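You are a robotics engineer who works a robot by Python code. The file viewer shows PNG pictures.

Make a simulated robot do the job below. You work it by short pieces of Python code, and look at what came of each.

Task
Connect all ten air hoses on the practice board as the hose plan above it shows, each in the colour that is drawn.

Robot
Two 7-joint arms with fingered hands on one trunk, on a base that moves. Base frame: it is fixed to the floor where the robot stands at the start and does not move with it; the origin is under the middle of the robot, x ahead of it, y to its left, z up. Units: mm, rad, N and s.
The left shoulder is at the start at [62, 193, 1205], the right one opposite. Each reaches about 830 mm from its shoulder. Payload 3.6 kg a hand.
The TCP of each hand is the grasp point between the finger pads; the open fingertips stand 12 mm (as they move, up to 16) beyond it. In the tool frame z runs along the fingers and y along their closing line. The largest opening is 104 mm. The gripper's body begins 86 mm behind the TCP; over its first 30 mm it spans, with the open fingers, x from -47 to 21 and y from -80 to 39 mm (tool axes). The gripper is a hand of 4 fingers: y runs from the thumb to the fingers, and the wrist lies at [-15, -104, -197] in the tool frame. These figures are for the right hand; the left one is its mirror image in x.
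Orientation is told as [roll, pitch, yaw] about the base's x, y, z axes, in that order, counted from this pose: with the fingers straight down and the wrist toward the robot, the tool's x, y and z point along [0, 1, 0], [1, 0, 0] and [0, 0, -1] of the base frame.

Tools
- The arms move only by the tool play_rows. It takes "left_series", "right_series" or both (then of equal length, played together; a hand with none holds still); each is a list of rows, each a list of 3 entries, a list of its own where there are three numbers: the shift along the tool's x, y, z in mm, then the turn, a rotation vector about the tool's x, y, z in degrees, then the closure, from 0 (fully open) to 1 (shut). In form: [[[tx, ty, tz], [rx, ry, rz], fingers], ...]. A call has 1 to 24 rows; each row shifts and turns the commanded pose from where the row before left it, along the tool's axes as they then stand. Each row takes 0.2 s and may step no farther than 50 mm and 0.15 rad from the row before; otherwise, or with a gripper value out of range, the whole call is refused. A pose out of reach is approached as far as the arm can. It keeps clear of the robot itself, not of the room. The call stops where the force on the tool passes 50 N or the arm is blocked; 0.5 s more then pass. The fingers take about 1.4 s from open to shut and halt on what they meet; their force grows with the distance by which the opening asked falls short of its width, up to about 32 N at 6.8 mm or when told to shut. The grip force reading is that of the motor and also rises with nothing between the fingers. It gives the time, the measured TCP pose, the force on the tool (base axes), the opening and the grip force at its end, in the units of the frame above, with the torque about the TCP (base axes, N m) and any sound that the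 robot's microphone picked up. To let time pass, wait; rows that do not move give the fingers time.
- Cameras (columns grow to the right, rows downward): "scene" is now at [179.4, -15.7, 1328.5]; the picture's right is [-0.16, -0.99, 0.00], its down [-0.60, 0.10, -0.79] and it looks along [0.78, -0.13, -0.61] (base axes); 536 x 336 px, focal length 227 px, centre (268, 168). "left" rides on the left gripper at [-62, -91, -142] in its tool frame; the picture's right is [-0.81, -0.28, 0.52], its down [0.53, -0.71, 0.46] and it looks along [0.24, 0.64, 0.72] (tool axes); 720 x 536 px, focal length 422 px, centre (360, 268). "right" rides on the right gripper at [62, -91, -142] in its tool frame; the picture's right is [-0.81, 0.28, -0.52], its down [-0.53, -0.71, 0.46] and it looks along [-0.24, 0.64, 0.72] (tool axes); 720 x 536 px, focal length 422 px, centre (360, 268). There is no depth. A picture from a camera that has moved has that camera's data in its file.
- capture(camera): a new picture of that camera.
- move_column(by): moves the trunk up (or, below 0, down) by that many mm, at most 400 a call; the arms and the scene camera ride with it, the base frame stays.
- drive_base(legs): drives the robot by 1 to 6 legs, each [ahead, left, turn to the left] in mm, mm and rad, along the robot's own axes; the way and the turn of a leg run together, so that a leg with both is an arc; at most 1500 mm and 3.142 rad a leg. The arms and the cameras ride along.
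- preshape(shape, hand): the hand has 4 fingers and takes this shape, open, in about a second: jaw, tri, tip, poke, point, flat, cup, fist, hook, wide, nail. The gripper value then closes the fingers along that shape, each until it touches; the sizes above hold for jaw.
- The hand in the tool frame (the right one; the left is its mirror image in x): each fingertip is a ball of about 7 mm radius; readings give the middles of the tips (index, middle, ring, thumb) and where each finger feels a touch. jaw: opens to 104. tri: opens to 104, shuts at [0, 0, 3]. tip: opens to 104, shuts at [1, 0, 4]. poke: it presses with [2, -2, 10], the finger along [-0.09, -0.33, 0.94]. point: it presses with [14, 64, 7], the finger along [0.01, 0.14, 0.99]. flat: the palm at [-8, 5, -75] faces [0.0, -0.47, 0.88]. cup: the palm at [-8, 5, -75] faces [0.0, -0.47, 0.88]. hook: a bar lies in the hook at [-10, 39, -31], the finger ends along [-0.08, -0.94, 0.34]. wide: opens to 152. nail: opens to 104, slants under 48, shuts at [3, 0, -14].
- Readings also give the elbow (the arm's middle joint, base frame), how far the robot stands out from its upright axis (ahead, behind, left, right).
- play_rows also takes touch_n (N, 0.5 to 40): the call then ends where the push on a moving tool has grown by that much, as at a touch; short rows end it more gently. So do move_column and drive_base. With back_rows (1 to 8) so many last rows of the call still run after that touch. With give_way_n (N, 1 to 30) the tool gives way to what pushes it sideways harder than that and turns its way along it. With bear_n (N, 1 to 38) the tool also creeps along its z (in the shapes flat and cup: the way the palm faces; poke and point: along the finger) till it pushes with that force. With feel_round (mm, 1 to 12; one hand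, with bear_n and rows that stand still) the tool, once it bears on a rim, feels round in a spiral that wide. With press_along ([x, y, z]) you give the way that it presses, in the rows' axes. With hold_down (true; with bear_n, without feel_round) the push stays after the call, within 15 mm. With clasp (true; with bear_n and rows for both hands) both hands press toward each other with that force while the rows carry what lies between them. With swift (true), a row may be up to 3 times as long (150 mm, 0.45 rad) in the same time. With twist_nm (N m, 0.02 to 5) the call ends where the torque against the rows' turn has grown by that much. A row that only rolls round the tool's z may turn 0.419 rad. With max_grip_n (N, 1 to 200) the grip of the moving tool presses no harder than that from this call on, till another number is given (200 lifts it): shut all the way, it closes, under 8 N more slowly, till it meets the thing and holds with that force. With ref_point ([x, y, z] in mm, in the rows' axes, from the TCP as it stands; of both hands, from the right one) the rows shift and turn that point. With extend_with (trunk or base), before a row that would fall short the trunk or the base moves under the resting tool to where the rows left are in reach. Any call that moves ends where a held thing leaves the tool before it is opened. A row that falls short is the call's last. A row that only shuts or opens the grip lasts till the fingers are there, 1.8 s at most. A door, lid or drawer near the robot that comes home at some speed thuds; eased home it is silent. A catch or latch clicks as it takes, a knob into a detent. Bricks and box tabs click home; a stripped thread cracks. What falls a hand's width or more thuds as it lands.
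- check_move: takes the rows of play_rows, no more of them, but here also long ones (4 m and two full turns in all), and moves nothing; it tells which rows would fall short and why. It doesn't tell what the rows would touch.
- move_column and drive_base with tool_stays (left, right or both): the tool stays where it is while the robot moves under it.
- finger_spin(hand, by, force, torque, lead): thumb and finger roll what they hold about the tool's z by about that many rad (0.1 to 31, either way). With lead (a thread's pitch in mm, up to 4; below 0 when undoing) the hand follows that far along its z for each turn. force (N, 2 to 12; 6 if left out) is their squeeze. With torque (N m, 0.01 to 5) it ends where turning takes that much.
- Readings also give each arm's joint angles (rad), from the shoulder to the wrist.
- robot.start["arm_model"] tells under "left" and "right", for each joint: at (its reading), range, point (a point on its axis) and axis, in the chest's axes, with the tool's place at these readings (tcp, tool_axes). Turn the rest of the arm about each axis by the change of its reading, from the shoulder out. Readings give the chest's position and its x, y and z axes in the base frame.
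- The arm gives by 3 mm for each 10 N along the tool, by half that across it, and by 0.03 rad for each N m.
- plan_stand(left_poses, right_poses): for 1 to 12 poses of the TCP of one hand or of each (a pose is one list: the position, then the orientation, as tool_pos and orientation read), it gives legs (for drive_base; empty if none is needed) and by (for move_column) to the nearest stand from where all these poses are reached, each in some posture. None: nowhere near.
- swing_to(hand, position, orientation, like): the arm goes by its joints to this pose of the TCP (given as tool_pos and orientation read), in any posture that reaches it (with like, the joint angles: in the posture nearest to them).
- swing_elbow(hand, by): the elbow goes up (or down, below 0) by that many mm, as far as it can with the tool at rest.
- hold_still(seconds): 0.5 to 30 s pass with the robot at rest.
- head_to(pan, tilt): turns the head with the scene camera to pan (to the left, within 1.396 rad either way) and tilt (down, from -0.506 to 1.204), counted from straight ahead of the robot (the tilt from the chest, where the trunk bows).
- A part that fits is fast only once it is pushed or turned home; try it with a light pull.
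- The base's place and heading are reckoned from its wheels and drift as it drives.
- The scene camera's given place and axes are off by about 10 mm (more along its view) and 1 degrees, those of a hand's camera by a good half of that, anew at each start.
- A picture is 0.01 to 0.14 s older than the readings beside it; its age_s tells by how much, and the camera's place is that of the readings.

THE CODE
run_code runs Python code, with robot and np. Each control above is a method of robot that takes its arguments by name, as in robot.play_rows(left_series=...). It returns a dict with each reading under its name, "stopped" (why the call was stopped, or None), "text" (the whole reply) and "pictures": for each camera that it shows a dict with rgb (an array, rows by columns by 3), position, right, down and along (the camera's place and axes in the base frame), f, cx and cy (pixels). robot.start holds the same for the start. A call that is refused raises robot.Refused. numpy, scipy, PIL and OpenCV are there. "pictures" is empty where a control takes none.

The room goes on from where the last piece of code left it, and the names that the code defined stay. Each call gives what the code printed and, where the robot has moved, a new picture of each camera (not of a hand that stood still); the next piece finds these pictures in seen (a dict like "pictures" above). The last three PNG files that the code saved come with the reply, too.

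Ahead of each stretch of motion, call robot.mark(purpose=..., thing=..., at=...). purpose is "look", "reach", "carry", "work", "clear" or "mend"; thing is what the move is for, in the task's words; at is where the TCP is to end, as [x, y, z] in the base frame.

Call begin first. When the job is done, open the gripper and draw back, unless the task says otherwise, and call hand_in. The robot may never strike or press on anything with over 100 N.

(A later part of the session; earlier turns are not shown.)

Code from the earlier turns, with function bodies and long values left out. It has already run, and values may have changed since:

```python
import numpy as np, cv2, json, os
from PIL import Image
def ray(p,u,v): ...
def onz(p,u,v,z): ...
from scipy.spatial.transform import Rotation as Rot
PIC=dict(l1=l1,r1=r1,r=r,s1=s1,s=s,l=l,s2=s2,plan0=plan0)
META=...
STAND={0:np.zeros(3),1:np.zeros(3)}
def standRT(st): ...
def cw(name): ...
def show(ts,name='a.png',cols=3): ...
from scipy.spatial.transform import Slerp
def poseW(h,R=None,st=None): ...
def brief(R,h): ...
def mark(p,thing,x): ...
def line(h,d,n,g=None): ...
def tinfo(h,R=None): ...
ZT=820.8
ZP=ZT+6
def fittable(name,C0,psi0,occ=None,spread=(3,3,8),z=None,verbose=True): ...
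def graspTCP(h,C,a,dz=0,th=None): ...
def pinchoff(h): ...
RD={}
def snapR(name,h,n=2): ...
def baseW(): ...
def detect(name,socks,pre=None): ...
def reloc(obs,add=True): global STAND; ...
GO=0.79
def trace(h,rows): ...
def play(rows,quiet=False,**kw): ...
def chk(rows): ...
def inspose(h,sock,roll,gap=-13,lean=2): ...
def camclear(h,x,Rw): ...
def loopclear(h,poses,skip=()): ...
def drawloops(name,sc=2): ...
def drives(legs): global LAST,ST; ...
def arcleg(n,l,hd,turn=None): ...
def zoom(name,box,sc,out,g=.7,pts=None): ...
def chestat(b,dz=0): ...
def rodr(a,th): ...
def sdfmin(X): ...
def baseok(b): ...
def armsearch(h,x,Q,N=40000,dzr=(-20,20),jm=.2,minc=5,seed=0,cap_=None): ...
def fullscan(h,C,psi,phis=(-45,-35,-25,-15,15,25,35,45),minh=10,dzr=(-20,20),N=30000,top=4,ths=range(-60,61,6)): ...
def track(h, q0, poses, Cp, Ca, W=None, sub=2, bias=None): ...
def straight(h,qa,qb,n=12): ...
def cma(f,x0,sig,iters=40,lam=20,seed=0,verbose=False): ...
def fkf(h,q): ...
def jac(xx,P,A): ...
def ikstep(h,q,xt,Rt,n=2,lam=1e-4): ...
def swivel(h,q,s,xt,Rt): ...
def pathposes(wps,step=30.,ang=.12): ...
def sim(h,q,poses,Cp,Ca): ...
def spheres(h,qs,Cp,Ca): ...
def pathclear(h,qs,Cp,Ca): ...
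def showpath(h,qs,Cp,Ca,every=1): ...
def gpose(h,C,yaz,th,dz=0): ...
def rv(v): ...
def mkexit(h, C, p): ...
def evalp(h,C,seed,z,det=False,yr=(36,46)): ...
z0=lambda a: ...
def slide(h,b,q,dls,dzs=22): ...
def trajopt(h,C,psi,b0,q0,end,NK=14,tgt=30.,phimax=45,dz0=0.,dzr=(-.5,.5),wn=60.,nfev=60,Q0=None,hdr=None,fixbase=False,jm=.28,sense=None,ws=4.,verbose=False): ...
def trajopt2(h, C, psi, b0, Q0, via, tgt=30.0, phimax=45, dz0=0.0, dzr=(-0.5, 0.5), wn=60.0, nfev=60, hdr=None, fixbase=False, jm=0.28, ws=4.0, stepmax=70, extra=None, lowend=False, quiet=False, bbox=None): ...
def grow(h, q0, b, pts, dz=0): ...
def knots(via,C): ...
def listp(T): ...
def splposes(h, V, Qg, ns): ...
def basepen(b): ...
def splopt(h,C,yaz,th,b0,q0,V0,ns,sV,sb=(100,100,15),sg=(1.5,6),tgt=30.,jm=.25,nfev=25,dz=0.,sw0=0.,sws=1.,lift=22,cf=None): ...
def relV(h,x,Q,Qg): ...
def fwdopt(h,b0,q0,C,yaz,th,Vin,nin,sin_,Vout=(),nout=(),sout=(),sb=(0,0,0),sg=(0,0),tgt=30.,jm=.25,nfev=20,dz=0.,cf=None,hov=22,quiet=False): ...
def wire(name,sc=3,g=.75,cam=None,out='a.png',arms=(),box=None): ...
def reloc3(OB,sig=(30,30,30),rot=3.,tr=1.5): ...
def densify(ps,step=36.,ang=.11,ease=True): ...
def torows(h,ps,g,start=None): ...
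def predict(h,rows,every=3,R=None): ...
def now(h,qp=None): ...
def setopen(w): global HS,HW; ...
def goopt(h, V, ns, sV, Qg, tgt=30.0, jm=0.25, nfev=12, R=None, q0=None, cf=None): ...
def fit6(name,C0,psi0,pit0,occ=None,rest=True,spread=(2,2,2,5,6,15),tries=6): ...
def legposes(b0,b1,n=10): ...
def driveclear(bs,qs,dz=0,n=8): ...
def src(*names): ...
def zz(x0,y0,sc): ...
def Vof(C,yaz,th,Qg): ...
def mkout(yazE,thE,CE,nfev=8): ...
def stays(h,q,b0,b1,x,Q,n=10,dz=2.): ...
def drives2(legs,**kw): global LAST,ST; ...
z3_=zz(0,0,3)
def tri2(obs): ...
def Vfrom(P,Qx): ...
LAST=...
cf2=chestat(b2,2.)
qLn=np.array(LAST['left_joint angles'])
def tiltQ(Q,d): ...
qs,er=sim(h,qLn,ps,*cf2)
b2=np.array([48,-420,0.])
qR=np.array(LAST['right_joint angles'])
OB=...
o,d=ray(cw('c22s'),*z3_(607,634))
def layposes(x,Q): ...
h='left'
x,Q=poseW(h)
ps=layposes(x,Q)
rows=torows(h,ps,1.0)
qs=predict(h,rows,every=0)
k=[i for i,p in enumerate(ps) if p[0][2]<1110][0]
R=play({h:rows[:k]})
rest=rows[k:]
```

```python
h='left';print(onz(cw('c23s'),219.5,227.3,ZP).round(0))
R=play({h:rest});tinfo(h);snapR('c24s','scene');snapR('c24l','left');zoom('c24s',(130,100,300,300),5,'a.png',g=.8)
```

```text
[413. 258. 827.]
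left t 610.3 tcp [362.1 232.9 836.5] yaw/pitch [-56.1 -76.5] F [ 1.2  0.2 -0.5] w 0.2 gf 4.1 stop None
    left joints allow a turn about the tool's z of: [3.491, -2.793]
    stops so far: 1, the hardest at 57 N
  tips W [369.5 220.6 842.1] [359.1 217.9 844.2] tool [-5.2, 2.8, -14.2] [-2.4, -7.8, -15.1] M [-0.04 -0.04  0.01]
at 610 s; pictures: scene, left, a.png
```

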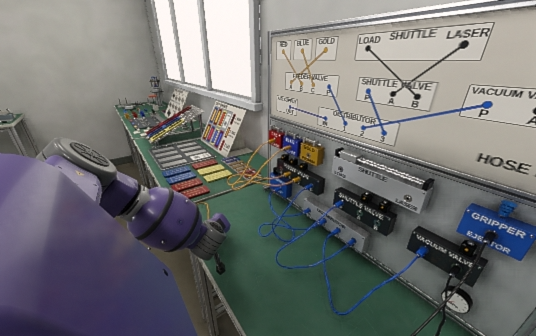

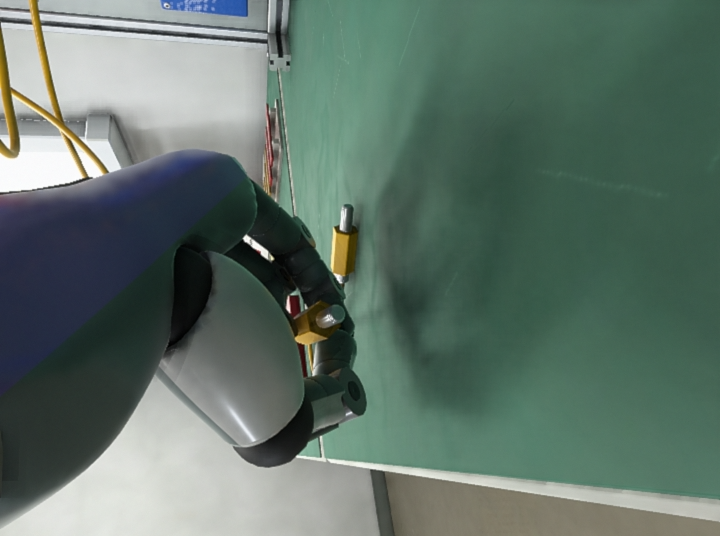

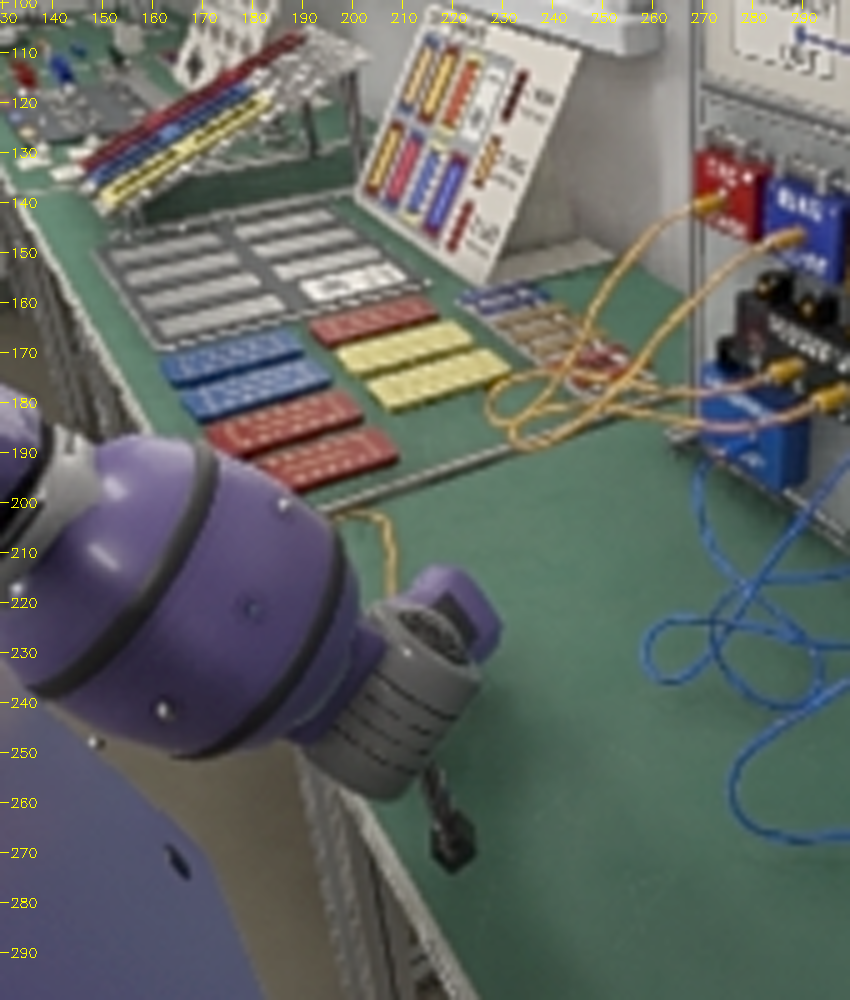

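```python
h='left';x,Q=poseW(h)
for k in('y3A','y3l','y3ph','y3sh','b6ph'):
    if k in RD:
        R_=RD[k];st=META[k][1];xx,yy,a=R_['robot x, y, heading'];Rm,t=standRT(STAND[st]);p=Rm@np.array([xx,yy,0])+t
        print(k,'base',p[:2].round(0),'L',poseW('left',R_,st)[0].round(0),np.round(R_['left_joint angles'],2),'R',poseW('right',R_,st)[0].round(0),np.round(R_['right_joint angles'],2),R_['chest position'][2])
print([k for k in RD if k.startswith('y')])
Qu=tiltQ(Q,-45);print(Qu[:,2].round(2))
rows=line(h,[0,0,-9],2)+[[[0,0,0],[0,0,0],GO]]
st=(x+[0,0,-9],Q);ps=densify([st,(x+[2,0,35],tiltQ(Q,-8)),(np.array([385,235,905.]),Qu)],step=24,ang=.12)
rows+=torows(h,ps,[GO]*len(ps),start=st);qs=predict(h,rows,every=3);print(loopclear(h,trace(h,rows)))
if 'every row' in chk({h:rows}):
    mark('clear','yellow hose',ps[-1][0]);R=play({h:rows});snapR('c25s','scene');snapR('c25l','left');zoom('c25s',(130,100,300,300),5,'a.png',g=.8)
```

```text
y3A base [  18. -138.] L [ 494. -118.  824.] [ 1.14  0.62 -1.33  2.02  0.1  -1.26  1.95] R [ 568. -137. 1117.] [ 2.06  0.91 -1.74  1.98 -0.05 -0.14  1.78] 1214.4
y3l base [  18. -138.] L [ 498. -103.  837.] [ 1.25  0.77 -1.36  2.    0.36 -0.93  1.64] R [ 345. -139.  832.] [ 1.59  0.68 -2.11  2.39 -0.08 -1.27  2.34] 1215.7
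y3ph base [  18. -138.] L [ 642.  211. 1071.] [ 1.76  0.83 -0.86  1.23  1.09 -1.78  2.  ] R [481. -75. 988.] [ 1.61  0.61 -2.03  2.1  -1.08 -1.21  2.27] 1216.2
y3sh base [  18. -138.] L [ 674.  208. 1070.] [ 1.85  0.69 -0.89  0.95  1.03 -1.74  1.84] R [479. -76. 988.] [ 1.61  0.61 -2.03  2.1  -1.08 -1.21  2.27] 1215.7
b6ph base [  18. -138.] L [644. -25. 968.] [ 1.52  0.41 -0.87  1.42  0.81 -1.79  2.46] R [ 619. -165.  987.] [ 1.66  0.79 -1.64  1.9  -0.34 -0.63  1.85] 1213.3
['y1a', 'y1c', 'y1l', 'y1ph', 'y1po', 'y1qh', 'y1qo', 'y1rh', 'y1ro', 'y1sh', 'y1so', 'y2a', 'y2c', 'y2l', 'y2ph', 'y2po', 'y2qh', 'y2qo', 'y2rh', 'y2ro', 'y2sh', 'y2so', 'y2sxh', 'y2sxo', 'y2A', 'y3N', 'y3O', 'y3A', 'y3P', 'y3Q', 'y3B', 'y3Br', 'y3C', 'y3c', 'y3l', 'y3ph', 'y3po', 'y3qh', 'y3qo', 'y3rh', 'y3ro', 'y3sh', 'y3so', 'y3sxh', 'y3sxo']
[ 0.03  0.08 -1.  ]
0 tcp [362. 233. 832.] elb [ 120.   77. 1188.] q [ 0.78  1.58 -1.22  1.72  0.04 -1.05  1.27] cam/bench 37 back1/loopY 38 ikn/loopY 44 tb 10.2
3 tcp [362. 233. 841.] elb [ 116.   77. 1200.] q [ 0.79  1.61 -1.22  1.75  0.07 -1.01  1.27] back1/loopY 37 ikn/loopY 40 mpip/loopY 43 tb 19.3
6 tcp [367. 233. 885.] elb [  92.   73. 1260.] q [ 0.83  1.82 -1.19  1.79  0.3  -0.67  1.28] ipip/loopY 35 ikn/loopY 36 mpip/loopY 38 tb 67.1
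9 tcp [378. 234. 903.] elb [  96.   67. 1291.] q [ 0.67  1.92 -1.09  1.63  0.72 -0.19  1.13] ipip/loopY 28 ikn/loopY 33 mpip/loopY 33 tb 87.7
11 tcp [385. 235. 905.] elb [ 137.   59. 1310.] q [ 0.26  1.99 -0.91  1.5   0.96  0.15  1.16] ipip/loopY 23 mpip/loopY 28 ikn/loopY 29 tb 90.9
  least clearance 23.4 rail 298.1 bench 32.6 joint margin 0.58 err 10.3
{'Y1': (72, 11), 'B2': (73, 1), 'B1': (138, 1), 'B3': (244, 0), 'Y2': (52, 7), 'K1': (363, 0), 'B4': (133, 0)}
check: every row is in reach
left fingertips at the last pose, as now bent (base frame): [[777.0, 262.0, 920.0], [771.0, 274.0, 962.0], [773.0, 291.0, 970.0], [768.0, 267.0, 920.0]]
  left ends at [385. 235. 905.] max n tcp 385 cam 336 min z 828
left t 613.6 tcp [387.1 236.  907. ] yaw/pitch [-67.3 -31.8] F [-1.1  0.7  0.6] w 22.6 gf 0.1 stop None
    left joints allow a turn about the tool's z of: [1.222, -2.793]
    stops so far: 1, the hardest at 57 N
at 614 s; pictures: scene, left, a.png
```

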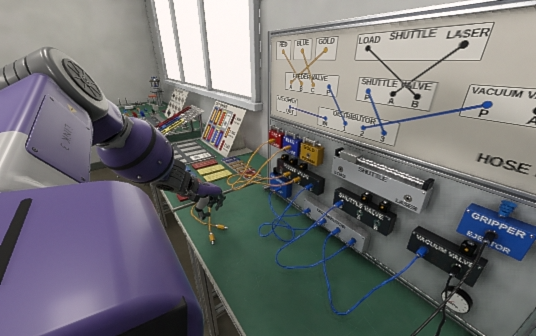

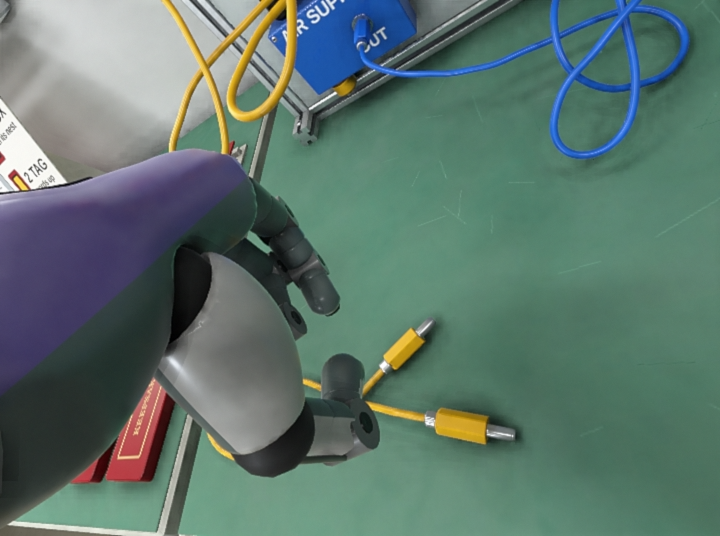

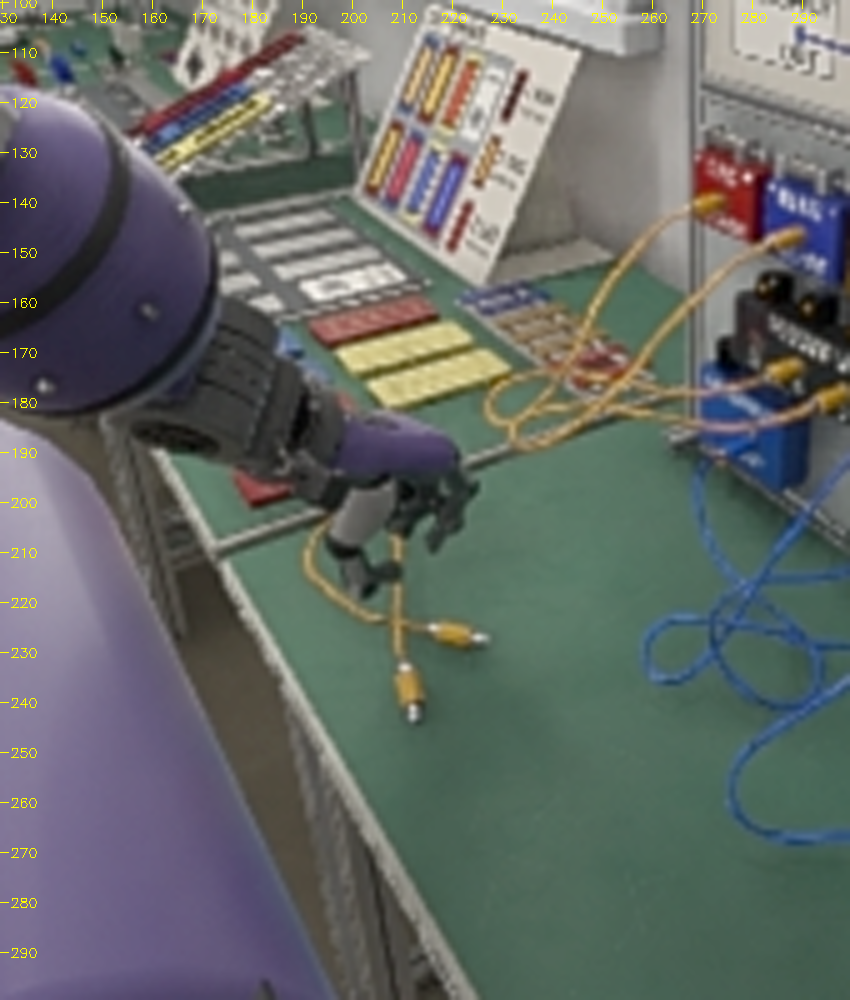

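```python
c=cw('c25l');fA_=fittable('c25l',onz(c,462,426,ZP),-100);fB_=fittable('c25l',onz(c,404,349,ZP),-35);show([fA_['img'],fB_['img']],'a.png',2)
for k in RD:
    if k.endswith('ph') and META[k][0]=='left':
        R_=RD[k];st=META[k][1];xx,yy,a=R_['robot x, y, heading'];Rm,t=standRT(STAND[st]);p=Rm@np.array([xx,yy,0])+t;xl,Ql=poseW('left',R_,st);ko=k[:-1]+'o'
        print(k,'base',p[:2].round(0),'L',xl.round(0),'y',Ql[:,1].round(2),np.round(R_['left_joint angles'],2),'obs cam',cw(ko)['position'].round(0) if ko in PIC else None,'R',poseW('right',R_,st)[0].round(0),np.round(R_['right_joint angles'],2))
for sock in('fA','GOLD'):
    for roll in(0,10,20,35,45):
        x1,R1=inspose('left',sock,roll);print(sock,roll,{k:v[0] for k,v in loopclear('left',[(x1,R1)]).items() if v[0]<90},'cam',camclear('left',x1,R1))
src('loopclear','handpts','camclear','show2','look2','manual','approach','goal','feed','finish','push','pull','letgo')
```

```text
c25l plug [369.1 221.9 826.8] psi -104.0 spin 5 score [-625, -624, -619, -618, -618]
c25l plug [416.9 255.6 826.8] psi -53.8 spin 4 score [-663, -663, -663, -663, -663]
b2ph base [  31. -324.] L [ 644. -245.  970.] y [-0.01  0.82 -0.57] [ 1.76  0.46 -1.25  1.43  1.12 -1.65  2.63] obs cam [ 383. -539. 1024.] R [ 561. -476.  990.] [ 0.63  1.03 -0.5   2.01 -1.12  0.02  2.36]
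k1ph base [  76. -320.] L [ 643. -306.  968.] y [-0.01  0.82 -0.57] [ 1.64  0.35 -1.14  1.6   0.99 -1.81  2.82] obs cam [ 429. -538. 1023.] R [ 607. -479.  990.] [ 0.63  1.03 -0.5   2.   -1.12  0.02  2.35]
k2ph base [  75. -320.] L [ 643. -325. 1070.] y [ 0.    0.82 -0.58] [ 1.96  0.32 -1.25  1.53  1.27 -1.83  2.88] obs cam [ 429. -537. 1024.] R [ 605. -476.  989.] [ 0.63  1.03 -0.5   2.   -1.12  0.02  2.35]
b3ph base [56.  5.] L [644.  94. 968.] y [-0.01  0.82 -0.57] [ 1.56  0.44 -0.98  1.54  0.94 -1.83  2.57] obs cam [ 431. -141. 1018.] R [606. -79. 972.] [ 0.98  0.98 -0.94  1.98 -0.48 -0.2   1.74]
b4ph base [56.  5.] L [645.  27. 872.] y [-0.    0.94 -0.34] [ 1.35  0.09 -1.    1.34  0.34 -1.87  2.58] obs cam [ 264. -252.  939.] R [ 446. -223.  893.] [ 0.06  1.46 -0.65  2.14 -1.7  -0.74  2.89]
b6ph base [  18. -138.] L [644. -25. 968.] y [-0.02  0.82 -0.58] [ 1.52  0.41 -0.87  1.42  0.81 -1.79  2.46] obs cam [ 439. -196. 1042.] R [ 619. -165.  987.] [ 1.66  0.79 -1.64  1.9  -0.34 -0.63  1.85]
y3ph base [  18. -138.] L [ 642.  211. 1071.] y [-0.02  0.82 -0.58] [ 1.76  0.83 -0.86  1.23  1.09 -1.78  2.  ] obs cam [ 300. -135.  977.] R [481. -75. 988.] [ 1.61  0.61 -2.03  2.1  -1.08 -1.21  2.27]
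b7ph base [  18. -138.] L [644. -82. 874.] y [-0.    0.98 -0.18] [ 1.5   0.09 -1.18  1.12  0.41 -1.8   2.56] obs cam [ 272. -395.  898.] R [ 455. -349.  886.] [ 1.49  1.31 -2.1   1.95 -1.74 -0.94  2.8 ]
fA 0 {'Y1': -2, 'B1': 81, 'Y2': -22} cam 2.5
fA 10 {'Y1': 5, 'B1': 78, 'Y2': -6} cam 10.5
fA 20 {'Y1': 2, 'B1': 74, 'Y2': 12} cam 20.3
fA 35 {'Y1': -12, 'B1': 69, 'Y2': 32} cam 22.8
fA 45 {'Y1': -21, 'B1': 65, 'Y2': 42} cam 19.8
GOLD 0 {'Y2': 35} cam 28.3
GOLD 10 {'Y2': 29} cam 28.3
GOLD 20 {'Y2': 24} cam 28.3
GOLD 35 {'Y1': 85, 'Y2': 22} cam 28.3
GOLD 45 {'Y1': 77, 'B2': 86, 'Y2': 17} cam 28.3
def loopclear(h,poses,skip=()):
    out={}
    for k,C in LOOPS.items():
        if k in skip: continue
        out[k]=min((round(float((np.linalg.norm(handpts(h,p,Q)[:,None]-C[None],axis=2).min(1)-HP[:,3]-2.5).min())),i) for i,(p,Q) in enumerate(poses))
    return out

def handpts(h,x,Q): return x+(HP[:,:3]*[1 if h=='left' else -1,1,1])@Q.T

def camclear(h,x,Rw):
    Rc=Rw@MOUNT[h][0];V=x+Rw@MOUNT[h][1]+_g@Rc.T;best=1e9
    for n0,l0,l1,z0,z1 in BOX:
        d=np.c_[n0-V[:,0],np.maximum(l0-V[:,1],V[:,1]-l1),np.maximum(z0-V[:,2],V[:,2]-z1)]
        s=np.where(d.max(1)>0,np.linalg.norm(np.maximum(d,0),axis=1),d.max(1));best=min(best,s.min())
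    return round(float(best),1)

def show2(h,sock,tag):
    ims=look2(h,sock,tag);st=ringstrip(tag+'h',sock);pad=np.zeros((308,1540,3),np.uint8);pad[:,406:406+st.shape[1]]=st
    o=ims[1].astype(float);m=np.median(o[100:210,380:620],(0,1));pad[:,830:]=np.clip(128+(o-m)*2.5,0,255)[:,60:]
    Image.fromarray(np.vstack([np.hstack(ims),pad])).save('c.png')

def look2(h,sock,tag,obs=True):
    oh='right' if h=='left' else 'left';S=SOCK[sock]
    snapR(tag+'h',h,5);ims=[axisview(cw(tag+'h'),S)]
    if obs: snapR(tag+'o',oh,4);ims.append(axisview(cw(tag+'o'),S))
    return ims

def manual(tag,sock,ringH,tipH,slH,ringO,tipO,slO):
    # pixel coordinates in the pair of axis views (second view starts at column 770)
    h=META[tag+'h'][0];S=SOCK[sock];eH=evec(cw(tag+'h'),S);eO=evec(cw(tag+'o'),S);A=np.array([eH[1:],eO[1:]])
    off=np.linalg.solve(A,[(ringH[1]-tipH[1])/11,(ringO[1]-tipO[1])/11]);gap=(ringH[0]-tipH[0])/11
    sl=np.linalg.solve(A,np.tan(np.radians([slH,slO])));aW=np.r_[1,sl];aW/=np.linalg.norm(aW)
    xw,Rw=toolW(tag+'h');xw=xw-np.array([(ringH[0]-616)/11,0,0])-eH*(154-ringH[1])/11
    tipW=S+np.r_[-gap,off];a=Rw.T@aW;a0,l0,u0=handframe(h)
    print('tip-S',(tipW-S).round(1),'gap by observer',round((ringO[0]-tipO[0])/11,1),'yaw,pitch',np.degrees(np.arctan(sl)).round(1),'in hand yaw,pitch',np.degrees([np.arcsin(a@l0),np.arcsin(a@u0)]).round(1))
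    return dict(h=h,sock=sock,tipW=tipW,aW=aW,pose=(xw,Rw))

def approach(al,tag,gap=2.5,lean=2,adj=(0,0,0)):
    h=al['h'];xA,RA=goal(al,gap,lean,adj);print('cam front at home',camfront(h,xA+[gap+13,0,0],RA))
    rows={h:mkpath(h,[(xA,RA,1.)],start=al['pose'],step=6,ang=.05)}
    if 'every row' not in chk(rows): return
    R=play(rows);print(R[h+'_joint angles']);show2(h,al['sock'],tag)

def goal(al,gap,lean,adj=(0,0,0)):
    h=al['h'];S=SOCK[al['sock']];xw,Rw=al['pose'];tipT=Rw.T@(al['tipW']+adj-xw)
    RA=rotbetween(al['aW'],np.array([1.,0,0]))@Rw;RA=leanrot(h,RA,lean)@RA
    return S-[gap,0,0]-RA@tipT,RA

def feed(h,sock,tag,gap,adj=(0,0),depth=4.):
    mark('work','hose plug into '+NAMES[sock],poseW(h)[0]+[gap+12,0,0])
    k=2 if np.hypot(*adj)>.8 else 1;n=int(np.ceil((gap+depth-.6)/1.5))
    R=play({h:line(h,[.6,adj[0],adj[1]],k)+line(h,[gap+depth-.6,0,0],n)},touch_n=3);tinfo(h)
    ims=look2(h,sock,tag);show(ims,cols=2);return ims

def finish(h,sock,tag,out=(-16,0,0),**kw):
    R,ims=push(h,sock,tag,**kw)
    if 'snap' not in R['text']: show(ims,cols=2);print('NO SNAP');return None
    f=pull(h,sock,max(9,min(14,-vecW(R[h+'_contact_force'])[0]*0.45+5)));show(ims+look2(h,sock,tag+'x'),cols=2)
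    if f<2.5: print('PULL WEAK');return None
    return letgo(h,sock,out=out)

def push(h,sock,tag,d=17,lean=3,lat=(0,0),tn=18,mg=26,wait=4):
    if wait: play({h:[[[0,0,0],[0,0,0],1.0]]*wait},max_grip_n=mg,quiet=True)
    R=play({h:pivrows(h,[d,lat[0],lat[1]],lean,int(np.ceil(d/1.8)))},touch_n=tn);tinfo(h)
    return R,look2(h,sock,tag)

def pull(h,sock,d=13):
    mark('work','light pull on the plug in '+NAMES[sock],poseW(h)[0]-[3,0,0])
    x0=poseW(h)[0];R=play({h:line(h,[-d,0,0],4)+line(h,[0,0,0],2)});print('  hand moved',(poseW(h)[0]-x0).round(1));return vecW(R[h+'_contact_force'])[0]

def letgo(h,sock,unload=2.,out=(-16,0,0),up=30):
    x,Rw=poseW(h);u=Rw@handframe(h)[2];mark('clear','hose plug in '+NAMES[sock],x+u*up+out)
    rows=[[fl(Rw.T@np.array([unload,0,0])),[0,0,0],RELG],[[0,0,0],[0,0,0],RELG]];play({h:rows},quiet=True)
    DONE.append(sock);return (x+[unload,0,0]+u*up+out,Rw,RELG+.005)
at 614 s; pictures: a.png
```

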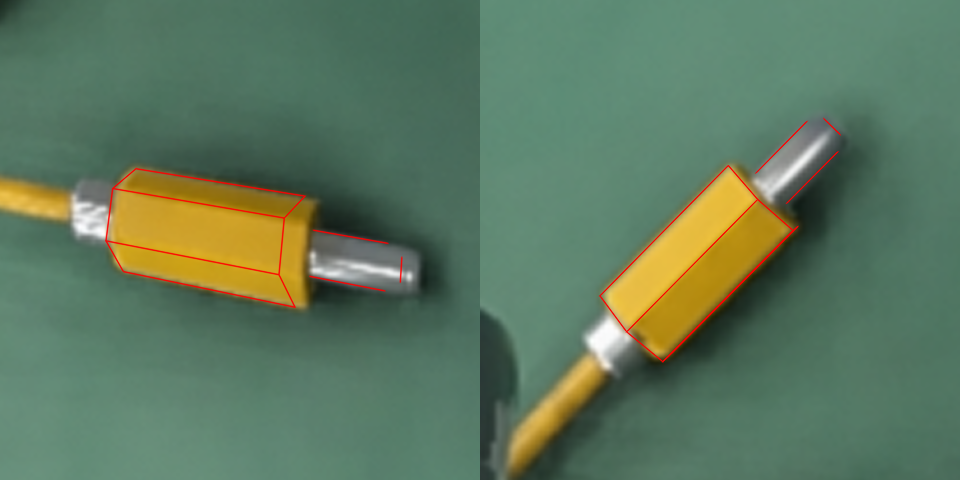

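```python
h='left';bF=np.array([30,-20,0.]);x,Q=poseW(h);q=np.array(LAST['left_joint angles']);print(q)
qs=stays(h,q,baseW(),bF,x,Q,n=4);cfF=chestat(bF,2.)
xg,Rg=graspTCP(h,fA_['C'],fA_['a'],9);x1,R1=inspose(h,'fA',20)
def simseq(q):
    ps=densify([(x,Q),(xg+[0,0,16],Rg),(xg,Rg)],step=20,ang=.08);q1,er=sim(h,q,ps,*cfF);showpath(h,q1[-1:],*cfF)
    sl=Slerp([0,1],Rot.from_matrix([Rg,R1]))
    ps=densify([(xg,Rg),(np.array([400,240,930.]),sl(.4).as_matrix()),(np.array([480,255,1010.]),sl(.9).as_matrix()),(x1+[-60,0,4],R1),(x1,R1)],step=20,ang=.08);q2,er=sim(h,q1[-1],ps,*cfF);showpath(h,q2,*cfF,8);print(loopclear(h,ps))
simseq(qs[-1])
for s in(-1.,-2.):
    qq,e=swivel(h,qs[-1],s,cfF[1].T@(x-cfF[0]),cfF[1].T@Q);print('swivel',s);showpath(h,[qq],*cfF);simseq(qq)
```

```text
[ 0.27  1.99 -0.92  1.5   0.93  0.14  1.18]
[  47. -427.    0.] 0 tcp [387. 236. 907.] elb [ 140.   59. 1312.] q [ 0.3   2.   -0.94  1.51  0.94  0.15  1.18] ipip/loopY 21 mpip/loopY 26 ikn/loopY 27 tb 92.9
[  42. -325.    0.] 0 tcp [387. 236. 908.] elb [  54.  167. 1279.] q [ 1.11  1.94 -1.35  1.94  0.77 -0.37  1.1 ] ipip/loopY 20 mpip/loopY 25 ikn/loopY 26 tb 93.6
[  38. -223.    0.] 0 tcp [387. 236. 907.] elb [  47.  273. 1254.] q [ 1.33  1.89 -1.47  2.26  0.52 -0.73  1.34] ipip/loopY 21 mpip/loopY 26 ikn/loopY 27 tb 92.9
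[  34. -122.    0.] 0 tcp [387. 236. 907.] elb [  90.  383. 1215.] q [ 1.37  1.69 -1.48  2.49  0.41 -1.13  1.53] ipip/loopY 21 mpip/loopY 26 ikn/loopY 27 tb 92.9
[ 30. -20.   0.] 0 tcp [387. 236. 907.] elb [ 183.  465. 1146.] q [ 1.38  1.31 -1.47  2.6   0.38 -1.6   1.69] ipip/loopY 21 mpip/loopY 26 ikn/loopY 27 tb 93.0
0 tcp [370. 223. 824.] elb [ 118.  482. 1179.] q [ 1.14  1.54 -1.52  2.12  1.31 -0.13  0.43] back2/loopY 35 ikn/loopY 40 rkn/loopY 40 tb 10.7
0 tcp [371. 224. 830.] elb [ 115.  483. 1184.] q [ 1.13  1.56 -1.51  2.14  1.12 -0.14  0.66] back2/loopY 35 rkn/loopY 37 ikn/loopY 37 tb 17.7
8 tcp [397. 239. 923.] elb [  81.  484. 1221.] q [ 1.33  1.72 -1.44  2.46  0.6  -0.63  1.83] ipip/loopY 14 mpip/loopY 20 ikn/loopY 22 tb 108.6
16 tcp [440. 251. 993.] elb [ 138.  481. 1196.] q [ 1.54  1.52 -1.21  2.5   0.93 -1.36  2.29] ipip/loopY -6 idip/loopY -2 ikn/loopY 3 tb 174.5
24 tcp [539. 257. 993.] elb [ 251.  438. 1159.] q [ 1.64  1.1  -1.18  2.08  0.99 -1.72  2.54] idip/loopY -86 itip/loopY -85 ttip/loopY -81 tb 173.5
31 tcp [671. 258. 968.] elb [ 333.  364. 1147.] q [ 1.72  0.75 -1.23  1.42  0.9  -1.61  2.35] back2/loopY -90 rkn/loopY -77 palm/loopY -74 tb 149.1
{'Y1': (-8, 24), 'B2': (98, 0), 'B1': (74, 30), 'B3': (263, 30), 'Y2': (12, 29), 'K1': (501, 28), 'B4': (211, 0)}
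swivel -1.0
0 tcp [387. 236. 907.] elb [ 151.  456. 1090.] q [ 0.73  1.21 -0.76  2.6   0.32 -1.68  1.47] ipip/loopY 21 mpip/loopY 26 ikn/loopY 27 tb 92.9
0 tcp [370. 223. 824.] elb [ 110.  482. 1171.] q [ 0.18  1.52 -0.54  2.12  1.36 -0.17  0.36] back2/loopY 35 ikn/loopY 40 rkn/loopY 40 tb 10.7
0 tcp [371. 224. 830.] elb [ 112.  483. 1181.] q [ 0.15  1.55 -0.51  2.14  1.15 -0.15  0.62] back2/loopY 35 rkn/loopY 37 ikn/loopY 37 tb 17.7
8 tcp [397. 239. 923.] elb [ 105.  480. 1257.] q [ 0.6   1.79 -0.79  2.46  0.44 -0.55  2.07] ipip/loopY 14 mpip/loopY 20 ikn/loopY 22 tb 108.6
16 tcp [440. 251. 993.] elb [ 135.  479. 1168.] q [ 0.77  1.44 -0.4   2.5   0.92 -1.44  2.23] ipip/loopY -6 idip/loopY -2 ikn/loopY 3 tb 174.5
24 tcp [539. 257. 993.] elb [ 252.  408. 1077.] q [ 1.2   0.91 -0.61  2.08  0.77 -1.97  2.33] idip/loopY -86 itip/loopY -85 ttip/loopY -81 tb 173.5
31 tcp [671. 258. 968.] elb [ 332.  335. 1086.] q [ 1.46  0.62 -0.76  1.42  0.59 -1.79  2.16] back2/loopY -90 rkn/loopY -77 palm/loopY -74 tb 149.1
{'Y1': (-8, 24), 'B2': (98, 0), 'B1': (74, 30), 'B3': (263, 30), 'Y2': (12, 29), 'K1': (501, 28), 'B4': (211, 0)}
swivel -2.0
0 tcp [387. 236. 907.] elb [ 97. 386. 979.] q [ 0.33  0.78 -0.21  2.6   0.15 -1.81  0.97] ipip/loopY 21 mpip/loopY 26 ikn/loopY 27 tb 92.9
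0 tcp [370. 223. 824.] elb [  22.  431. 1046.] q [-0.15  0.97  0.15  2.12  1.33 -0.76  0.06] back2/loopY 35 ikn/loopY 40 rkn/loopY 40 tb 10.7
0 tcp [371. 224. 830.] elb [  19.  431. 1048.] q [-0.17  0.96  0.18  2.14  1.3  -0.76  0.13] back2/loopY 35 rkn/loopY 37 ikn/loopY 37 tb 17.7
8 tcp [397. 239. 923.] elb [  19.  418. 1029.] q [-0.1   0.87  0.4   2.46  0.87 -1.18  1.1 ] ipip/loopY 14 mpip/loopY 20 ikn/loopY 22 tb 108.6
16 tcp [440. 251. 993.] elb [ 140.  432. 1040.] q [ 0.54  0.99  0.04  2.5   0.78 -1.81  1.91] ipip/loopY -6 idip/loopY -2 ikn/loopY 3 tb 174.5
24 tcp [539. 257. 993.] elb [ 255.  377. 1035.] q [ 1.08  0.76 -0.39  2.08  0.59 -2.09  2.16] idip/loopY -86 itip/loopY -85 ttip/loopY -81 tb 173.5
31 tcp [671. 258. 968.] elb [ 332.  315. 1063.] q [ 1.37  0.53 -0.57  1.42  0.43 -1.84  2.05] back2/loopY -90 rkn/loopY -77 palm/loopY -74 tb 149.1
{'Y1': (-8, 24), 'B2': (98, 0), 'B1': (74, 30), 'B3': (263, 30), 'Y2': (12, 29), 'K1': (501, 28), 'B4': (211, 0)}
at 614 s; pictures: none, as the robot has not moved
```

```python
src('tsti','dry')
for bF in(np.array([5,-95,0.]),np.array([-10,-70,0.])):
    qs=stays(h,q,baseW(),bF,x,Q,n=2);cfF=chestat(bF,2.);simseq(qs[-1])
    xG,RG=inspose(h,'GOLD',30);qq,er=sim(h,np.array([1.76,.83,-.86,1.23,1.09,-1.78,2.]),[(xG,RG)]*6,*cfF);showpath(h,qq[-1:],*cfF)
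```

```text
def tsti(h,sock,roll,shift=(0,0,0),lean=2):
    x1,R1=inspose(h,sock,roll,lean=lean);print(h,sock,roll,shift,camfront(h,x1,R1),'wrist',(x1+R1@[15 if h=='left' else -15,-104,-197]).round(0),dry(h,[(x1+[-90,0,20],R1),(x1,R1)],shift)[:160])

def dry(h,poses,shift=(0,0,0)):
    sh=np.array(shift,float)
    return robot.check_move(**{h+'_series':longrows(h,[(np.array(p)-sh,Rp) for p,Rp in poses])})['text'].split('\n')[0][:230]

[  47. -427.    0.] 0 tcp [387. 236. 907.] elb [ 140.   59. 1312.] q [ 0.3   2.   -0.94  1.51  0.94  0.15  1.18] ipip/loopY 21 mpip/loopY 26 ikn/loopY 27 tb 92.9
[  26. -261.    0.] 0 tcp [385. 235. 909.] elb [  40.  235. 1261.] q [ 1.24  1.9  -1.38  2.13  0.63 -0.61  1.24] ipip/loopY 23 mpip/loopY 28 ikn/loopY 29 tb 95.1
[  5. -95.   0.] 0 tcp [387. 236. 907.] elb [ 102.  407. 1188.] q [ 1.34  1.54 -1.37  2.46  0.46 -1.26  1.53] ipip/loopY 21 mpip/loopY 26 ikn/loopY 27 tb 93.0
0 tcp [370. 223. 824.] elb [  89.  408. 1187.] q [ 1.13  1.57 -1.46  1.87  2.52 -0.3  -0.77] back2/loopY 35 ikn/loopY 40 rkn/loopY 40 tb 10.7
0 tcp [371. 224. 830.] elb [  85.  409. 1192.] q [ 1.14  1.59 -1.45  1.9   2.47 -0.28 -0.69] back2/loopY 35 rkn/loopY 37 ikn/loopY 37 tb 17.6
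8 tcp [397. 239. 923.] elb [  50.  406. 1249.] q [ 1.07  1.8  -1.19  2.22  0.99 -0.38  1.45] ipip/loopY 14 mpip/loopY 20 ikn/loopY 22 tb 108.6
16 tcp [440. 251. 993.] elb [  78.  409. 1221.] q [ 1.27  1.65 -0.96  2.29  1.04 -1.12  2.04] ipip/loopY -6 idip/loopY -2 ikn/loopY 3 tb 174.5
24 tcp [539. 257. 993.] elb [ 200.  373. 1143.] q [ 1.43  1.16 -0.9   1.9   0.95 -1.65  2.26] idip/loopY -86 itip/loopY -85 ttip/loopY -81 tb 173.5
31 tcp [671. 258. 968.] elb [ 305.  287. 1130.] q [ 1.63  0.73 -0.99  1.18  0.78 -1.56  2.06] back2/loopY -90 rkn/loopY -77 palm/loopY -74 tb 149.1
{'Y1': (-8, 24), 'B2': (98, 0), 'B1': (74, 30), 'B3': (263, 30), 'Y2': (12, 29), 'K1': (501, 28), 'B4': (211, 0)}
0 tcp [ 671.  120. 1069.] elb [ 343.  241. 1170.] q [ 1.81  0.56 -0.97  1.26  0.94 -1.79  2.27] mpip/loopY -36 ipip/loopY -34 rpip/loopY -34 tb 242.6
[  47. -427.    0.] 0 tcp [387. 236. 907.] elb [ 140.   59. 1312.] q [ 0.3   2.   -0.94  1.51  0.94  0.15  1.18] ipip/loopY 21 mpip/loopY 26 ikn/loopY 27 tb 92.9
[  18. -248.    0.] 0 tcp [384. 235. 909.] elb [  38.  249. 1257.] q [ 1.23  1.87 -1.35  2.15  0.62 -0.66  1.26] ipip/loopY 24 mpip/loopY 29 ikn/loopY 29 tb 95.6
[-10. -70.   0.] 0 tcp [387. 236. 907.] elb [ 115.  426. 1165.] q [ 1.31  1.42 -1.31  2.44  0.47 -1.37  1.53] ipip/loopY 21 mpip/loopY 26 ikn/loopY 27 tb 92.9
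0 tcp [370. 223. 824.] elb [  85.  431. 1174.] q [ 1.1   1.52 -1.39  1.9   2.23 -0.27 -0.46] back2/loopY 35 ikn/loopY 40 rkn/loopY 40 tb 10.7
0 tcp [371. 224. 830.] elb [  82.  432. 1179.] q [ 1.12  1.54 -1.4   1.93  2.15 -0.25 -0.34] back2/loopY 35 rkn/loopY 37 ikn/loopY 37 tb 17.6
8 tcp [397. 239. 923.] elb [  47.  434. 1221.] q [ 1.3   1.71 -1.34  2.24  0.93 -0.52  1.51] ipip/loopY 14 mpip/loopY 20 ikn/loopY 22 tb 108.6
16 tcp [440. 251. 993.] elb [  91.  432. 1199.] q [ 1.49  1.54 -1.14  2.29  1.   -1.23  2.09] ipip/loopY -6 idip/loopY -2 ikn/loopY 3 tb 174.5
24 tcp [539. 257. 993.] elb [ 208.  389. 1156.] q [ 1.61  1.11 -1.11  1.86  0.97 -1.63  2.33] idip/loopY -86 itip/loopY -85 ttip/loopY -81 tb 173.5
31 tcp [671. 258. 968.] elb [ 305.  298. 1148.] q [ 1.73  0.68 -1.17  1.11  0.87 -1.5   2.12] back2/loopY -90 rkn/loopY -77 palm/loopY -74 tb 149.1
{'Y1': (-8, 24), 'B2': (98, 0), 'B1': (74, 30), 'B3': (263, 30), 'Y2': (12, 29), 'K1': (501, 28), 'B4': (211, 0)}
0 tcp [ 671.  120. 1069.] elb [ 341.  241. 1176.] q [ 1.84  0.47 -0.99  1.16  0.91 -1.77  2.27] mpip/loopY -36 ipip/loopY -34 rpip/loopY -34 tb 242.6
at 614 s; pictures: none, as the robot has not moved
```

```python
bF=np.array([-5,-70,0.]);xr,Qr=poseW('right');b=baseW()
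print({k:v[0] for k,v in loopclear('right',[(xr+np.r_[bb[:2]-b[:2],0],Qr) for bb in legposes(b,bF,20)]).items()})
mark('reach','plug of the yellow hose',xg)
R=drives2([arcleg(*bF)],tool_stays='left');brief(R,'left');now('left')
R=robot.head_to(pan=0.15,tilt=0.6);LAST=R
snapR('d0s','scene');snapR('d0l','left');snapR('d0r','right');wire('d0s',sc=3,out='a.png');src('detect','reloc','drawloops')
```

```text
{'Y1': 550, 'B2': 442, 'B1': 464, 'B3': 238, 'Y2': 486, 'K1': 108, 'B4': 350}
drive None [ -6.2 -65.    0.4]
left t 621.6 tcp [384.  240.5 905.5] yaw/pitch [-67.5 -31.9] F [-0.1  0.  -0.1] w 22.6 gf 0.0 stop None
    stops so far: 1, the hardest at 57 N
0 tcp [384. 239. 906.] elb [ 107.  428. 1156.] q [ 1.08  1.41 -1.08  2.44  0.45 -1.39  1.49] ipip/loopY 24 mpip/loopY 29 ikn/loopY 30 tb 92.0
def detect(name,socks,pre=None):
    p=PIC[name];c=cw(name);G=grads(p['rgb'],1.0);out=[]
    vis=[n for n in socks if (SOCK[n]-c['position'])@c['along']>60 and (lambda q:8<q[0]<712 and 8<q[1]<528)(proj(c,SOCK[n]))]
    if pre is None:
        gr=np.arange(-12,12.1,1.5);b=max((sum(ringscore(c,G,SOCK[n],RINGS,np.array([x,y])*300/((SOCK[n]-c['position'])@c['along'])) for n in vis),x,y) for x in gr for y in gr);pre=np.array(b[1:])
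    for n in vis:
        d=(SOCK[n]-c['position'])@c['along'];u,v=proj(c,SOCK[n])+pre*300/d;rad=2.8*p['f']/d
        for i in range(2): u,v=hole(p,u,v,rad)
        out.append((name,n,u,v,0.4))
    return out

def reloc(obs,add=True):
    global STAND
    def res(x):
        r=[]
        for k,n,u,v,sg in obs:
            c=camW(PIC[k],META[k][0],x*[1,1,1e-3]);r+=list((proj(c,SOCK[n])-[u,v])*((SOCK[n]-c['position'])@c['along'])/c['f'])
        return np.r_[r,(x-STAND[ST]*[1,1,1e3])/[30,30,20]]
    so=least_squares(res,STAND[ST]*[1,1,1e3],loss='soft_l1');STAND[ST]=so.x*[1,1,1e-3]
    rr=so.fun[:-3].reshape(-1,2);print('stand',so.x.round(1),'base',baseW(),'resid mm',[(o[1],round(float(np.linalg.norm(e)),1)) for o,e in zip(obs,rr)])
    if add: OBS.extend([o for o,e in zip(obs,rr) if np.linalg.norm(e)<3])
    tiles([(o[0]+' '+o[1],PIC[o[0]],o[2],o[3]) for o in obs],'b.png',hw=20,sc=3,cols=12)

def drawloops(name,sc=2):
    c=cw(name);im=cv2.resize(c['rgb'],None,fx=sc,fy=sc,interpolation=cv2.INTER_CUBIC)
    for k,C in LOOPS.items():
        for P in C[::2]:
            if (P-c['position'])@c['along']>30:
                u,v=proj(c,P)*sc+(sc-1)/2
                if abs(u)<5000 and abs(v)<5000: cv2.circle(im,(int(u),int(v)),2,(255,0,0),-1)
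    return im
at 623 s; pictures: scene, right, left, a.png
```

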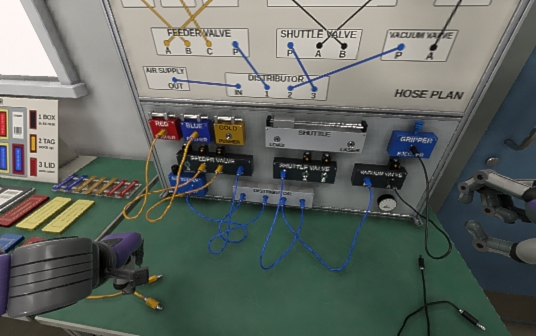

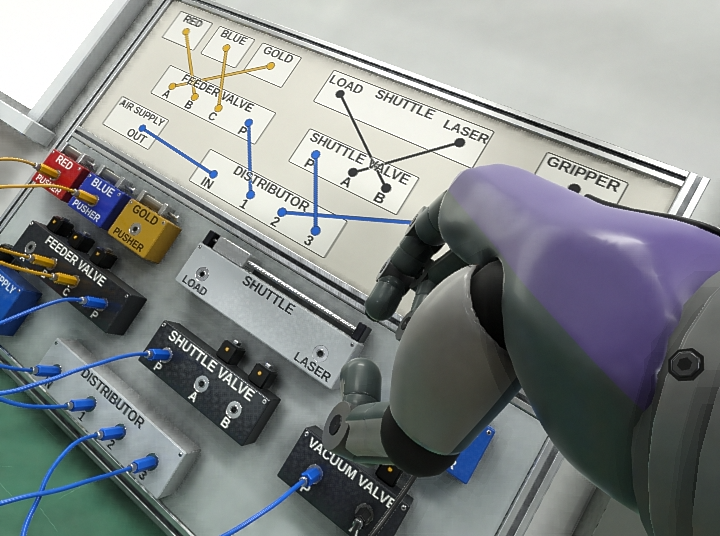

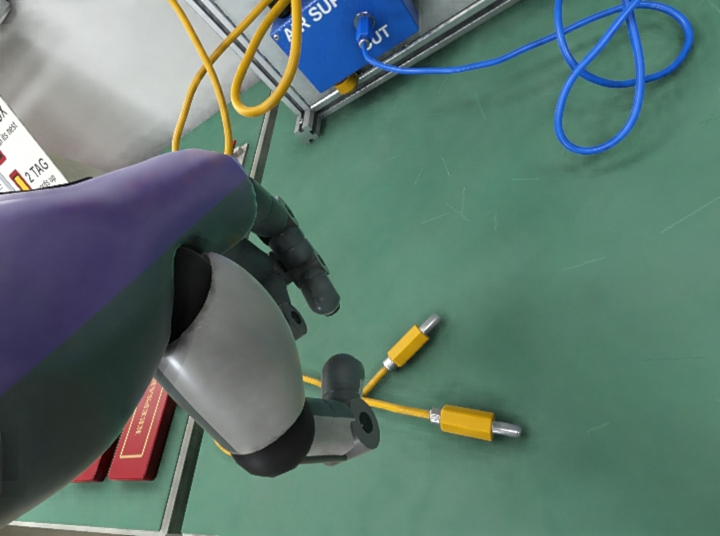

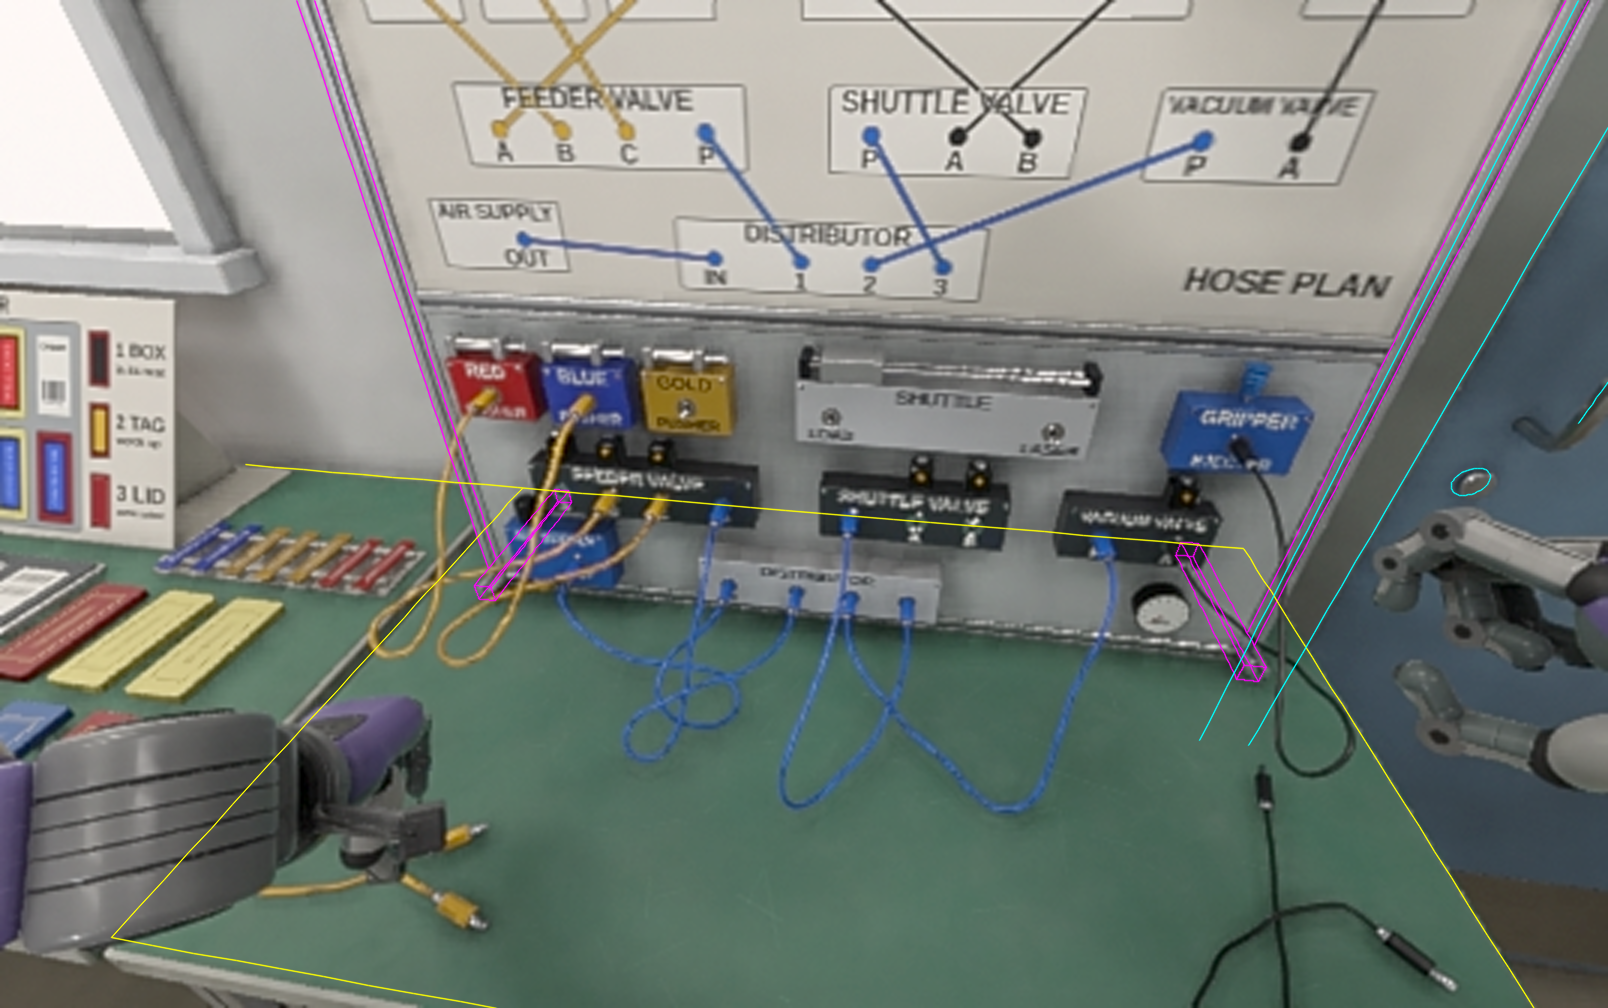

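```python
reloc(detect('d0r',['GOLD','LOAD','LASER','sA','sB']))
c=cw('d0l');fA_=fit6('d0l',onz(c,467,423,ZP+2),-104,0,rest=True,spread=(2,2,3,4,8,20),tries=5);fB_=fittable('d0l',onz(c,408,345,ZP),-54);show([fA_['img'],fB_['img']],'a.png',2)
Image.fromarray(drawloops('d0s',3)[300:900,300:1400]).save('c.png')
z3_=zz(0,0,3);print('scene check',onz(cw('d0s'),*z3_(457,909),ZP).round(0),onz(cw('d0s'),*z3_(458,836),ZP).round(0),'K2',onz(cw('d0s'),*z3_(1264,793),ZP).round(0),onz(cw('d0s'),*z3_(1412,956),ZP).round(0))
```

```text
stand [  72.3 -175.8 -175.5] base [  5.1 -60.    0.3] resid mm [('GOLD', 1.2), ('LOAD', 1.0), ('LASER', 0.7), ('sA', 0.2), ('sB', 0.3)]
d0l -726 C [379.1 226.7 830.1] psi -102.6 pitch -16.1 spin 4 low -0.1
d0l -725 C [379.1 226.6 830.3] psi -102.6 pitch -16.2 spin 4 low 0.0
d0l -725 C [379.  226.6 830.4] psi -102.5 pitch -16.4 spin 4 low 0.1
d0l plug [427.7 261.9 826.8] psi -53.9 spin 3 score [-680, -680, -680, -680, -680]
scene check [382. 231. 827.] [433. 261. 827.] K2 [ 564. -378.  827.] [ 448. -428.  827.]
at 623 s; pictures: b.png, a.png, c.png
```

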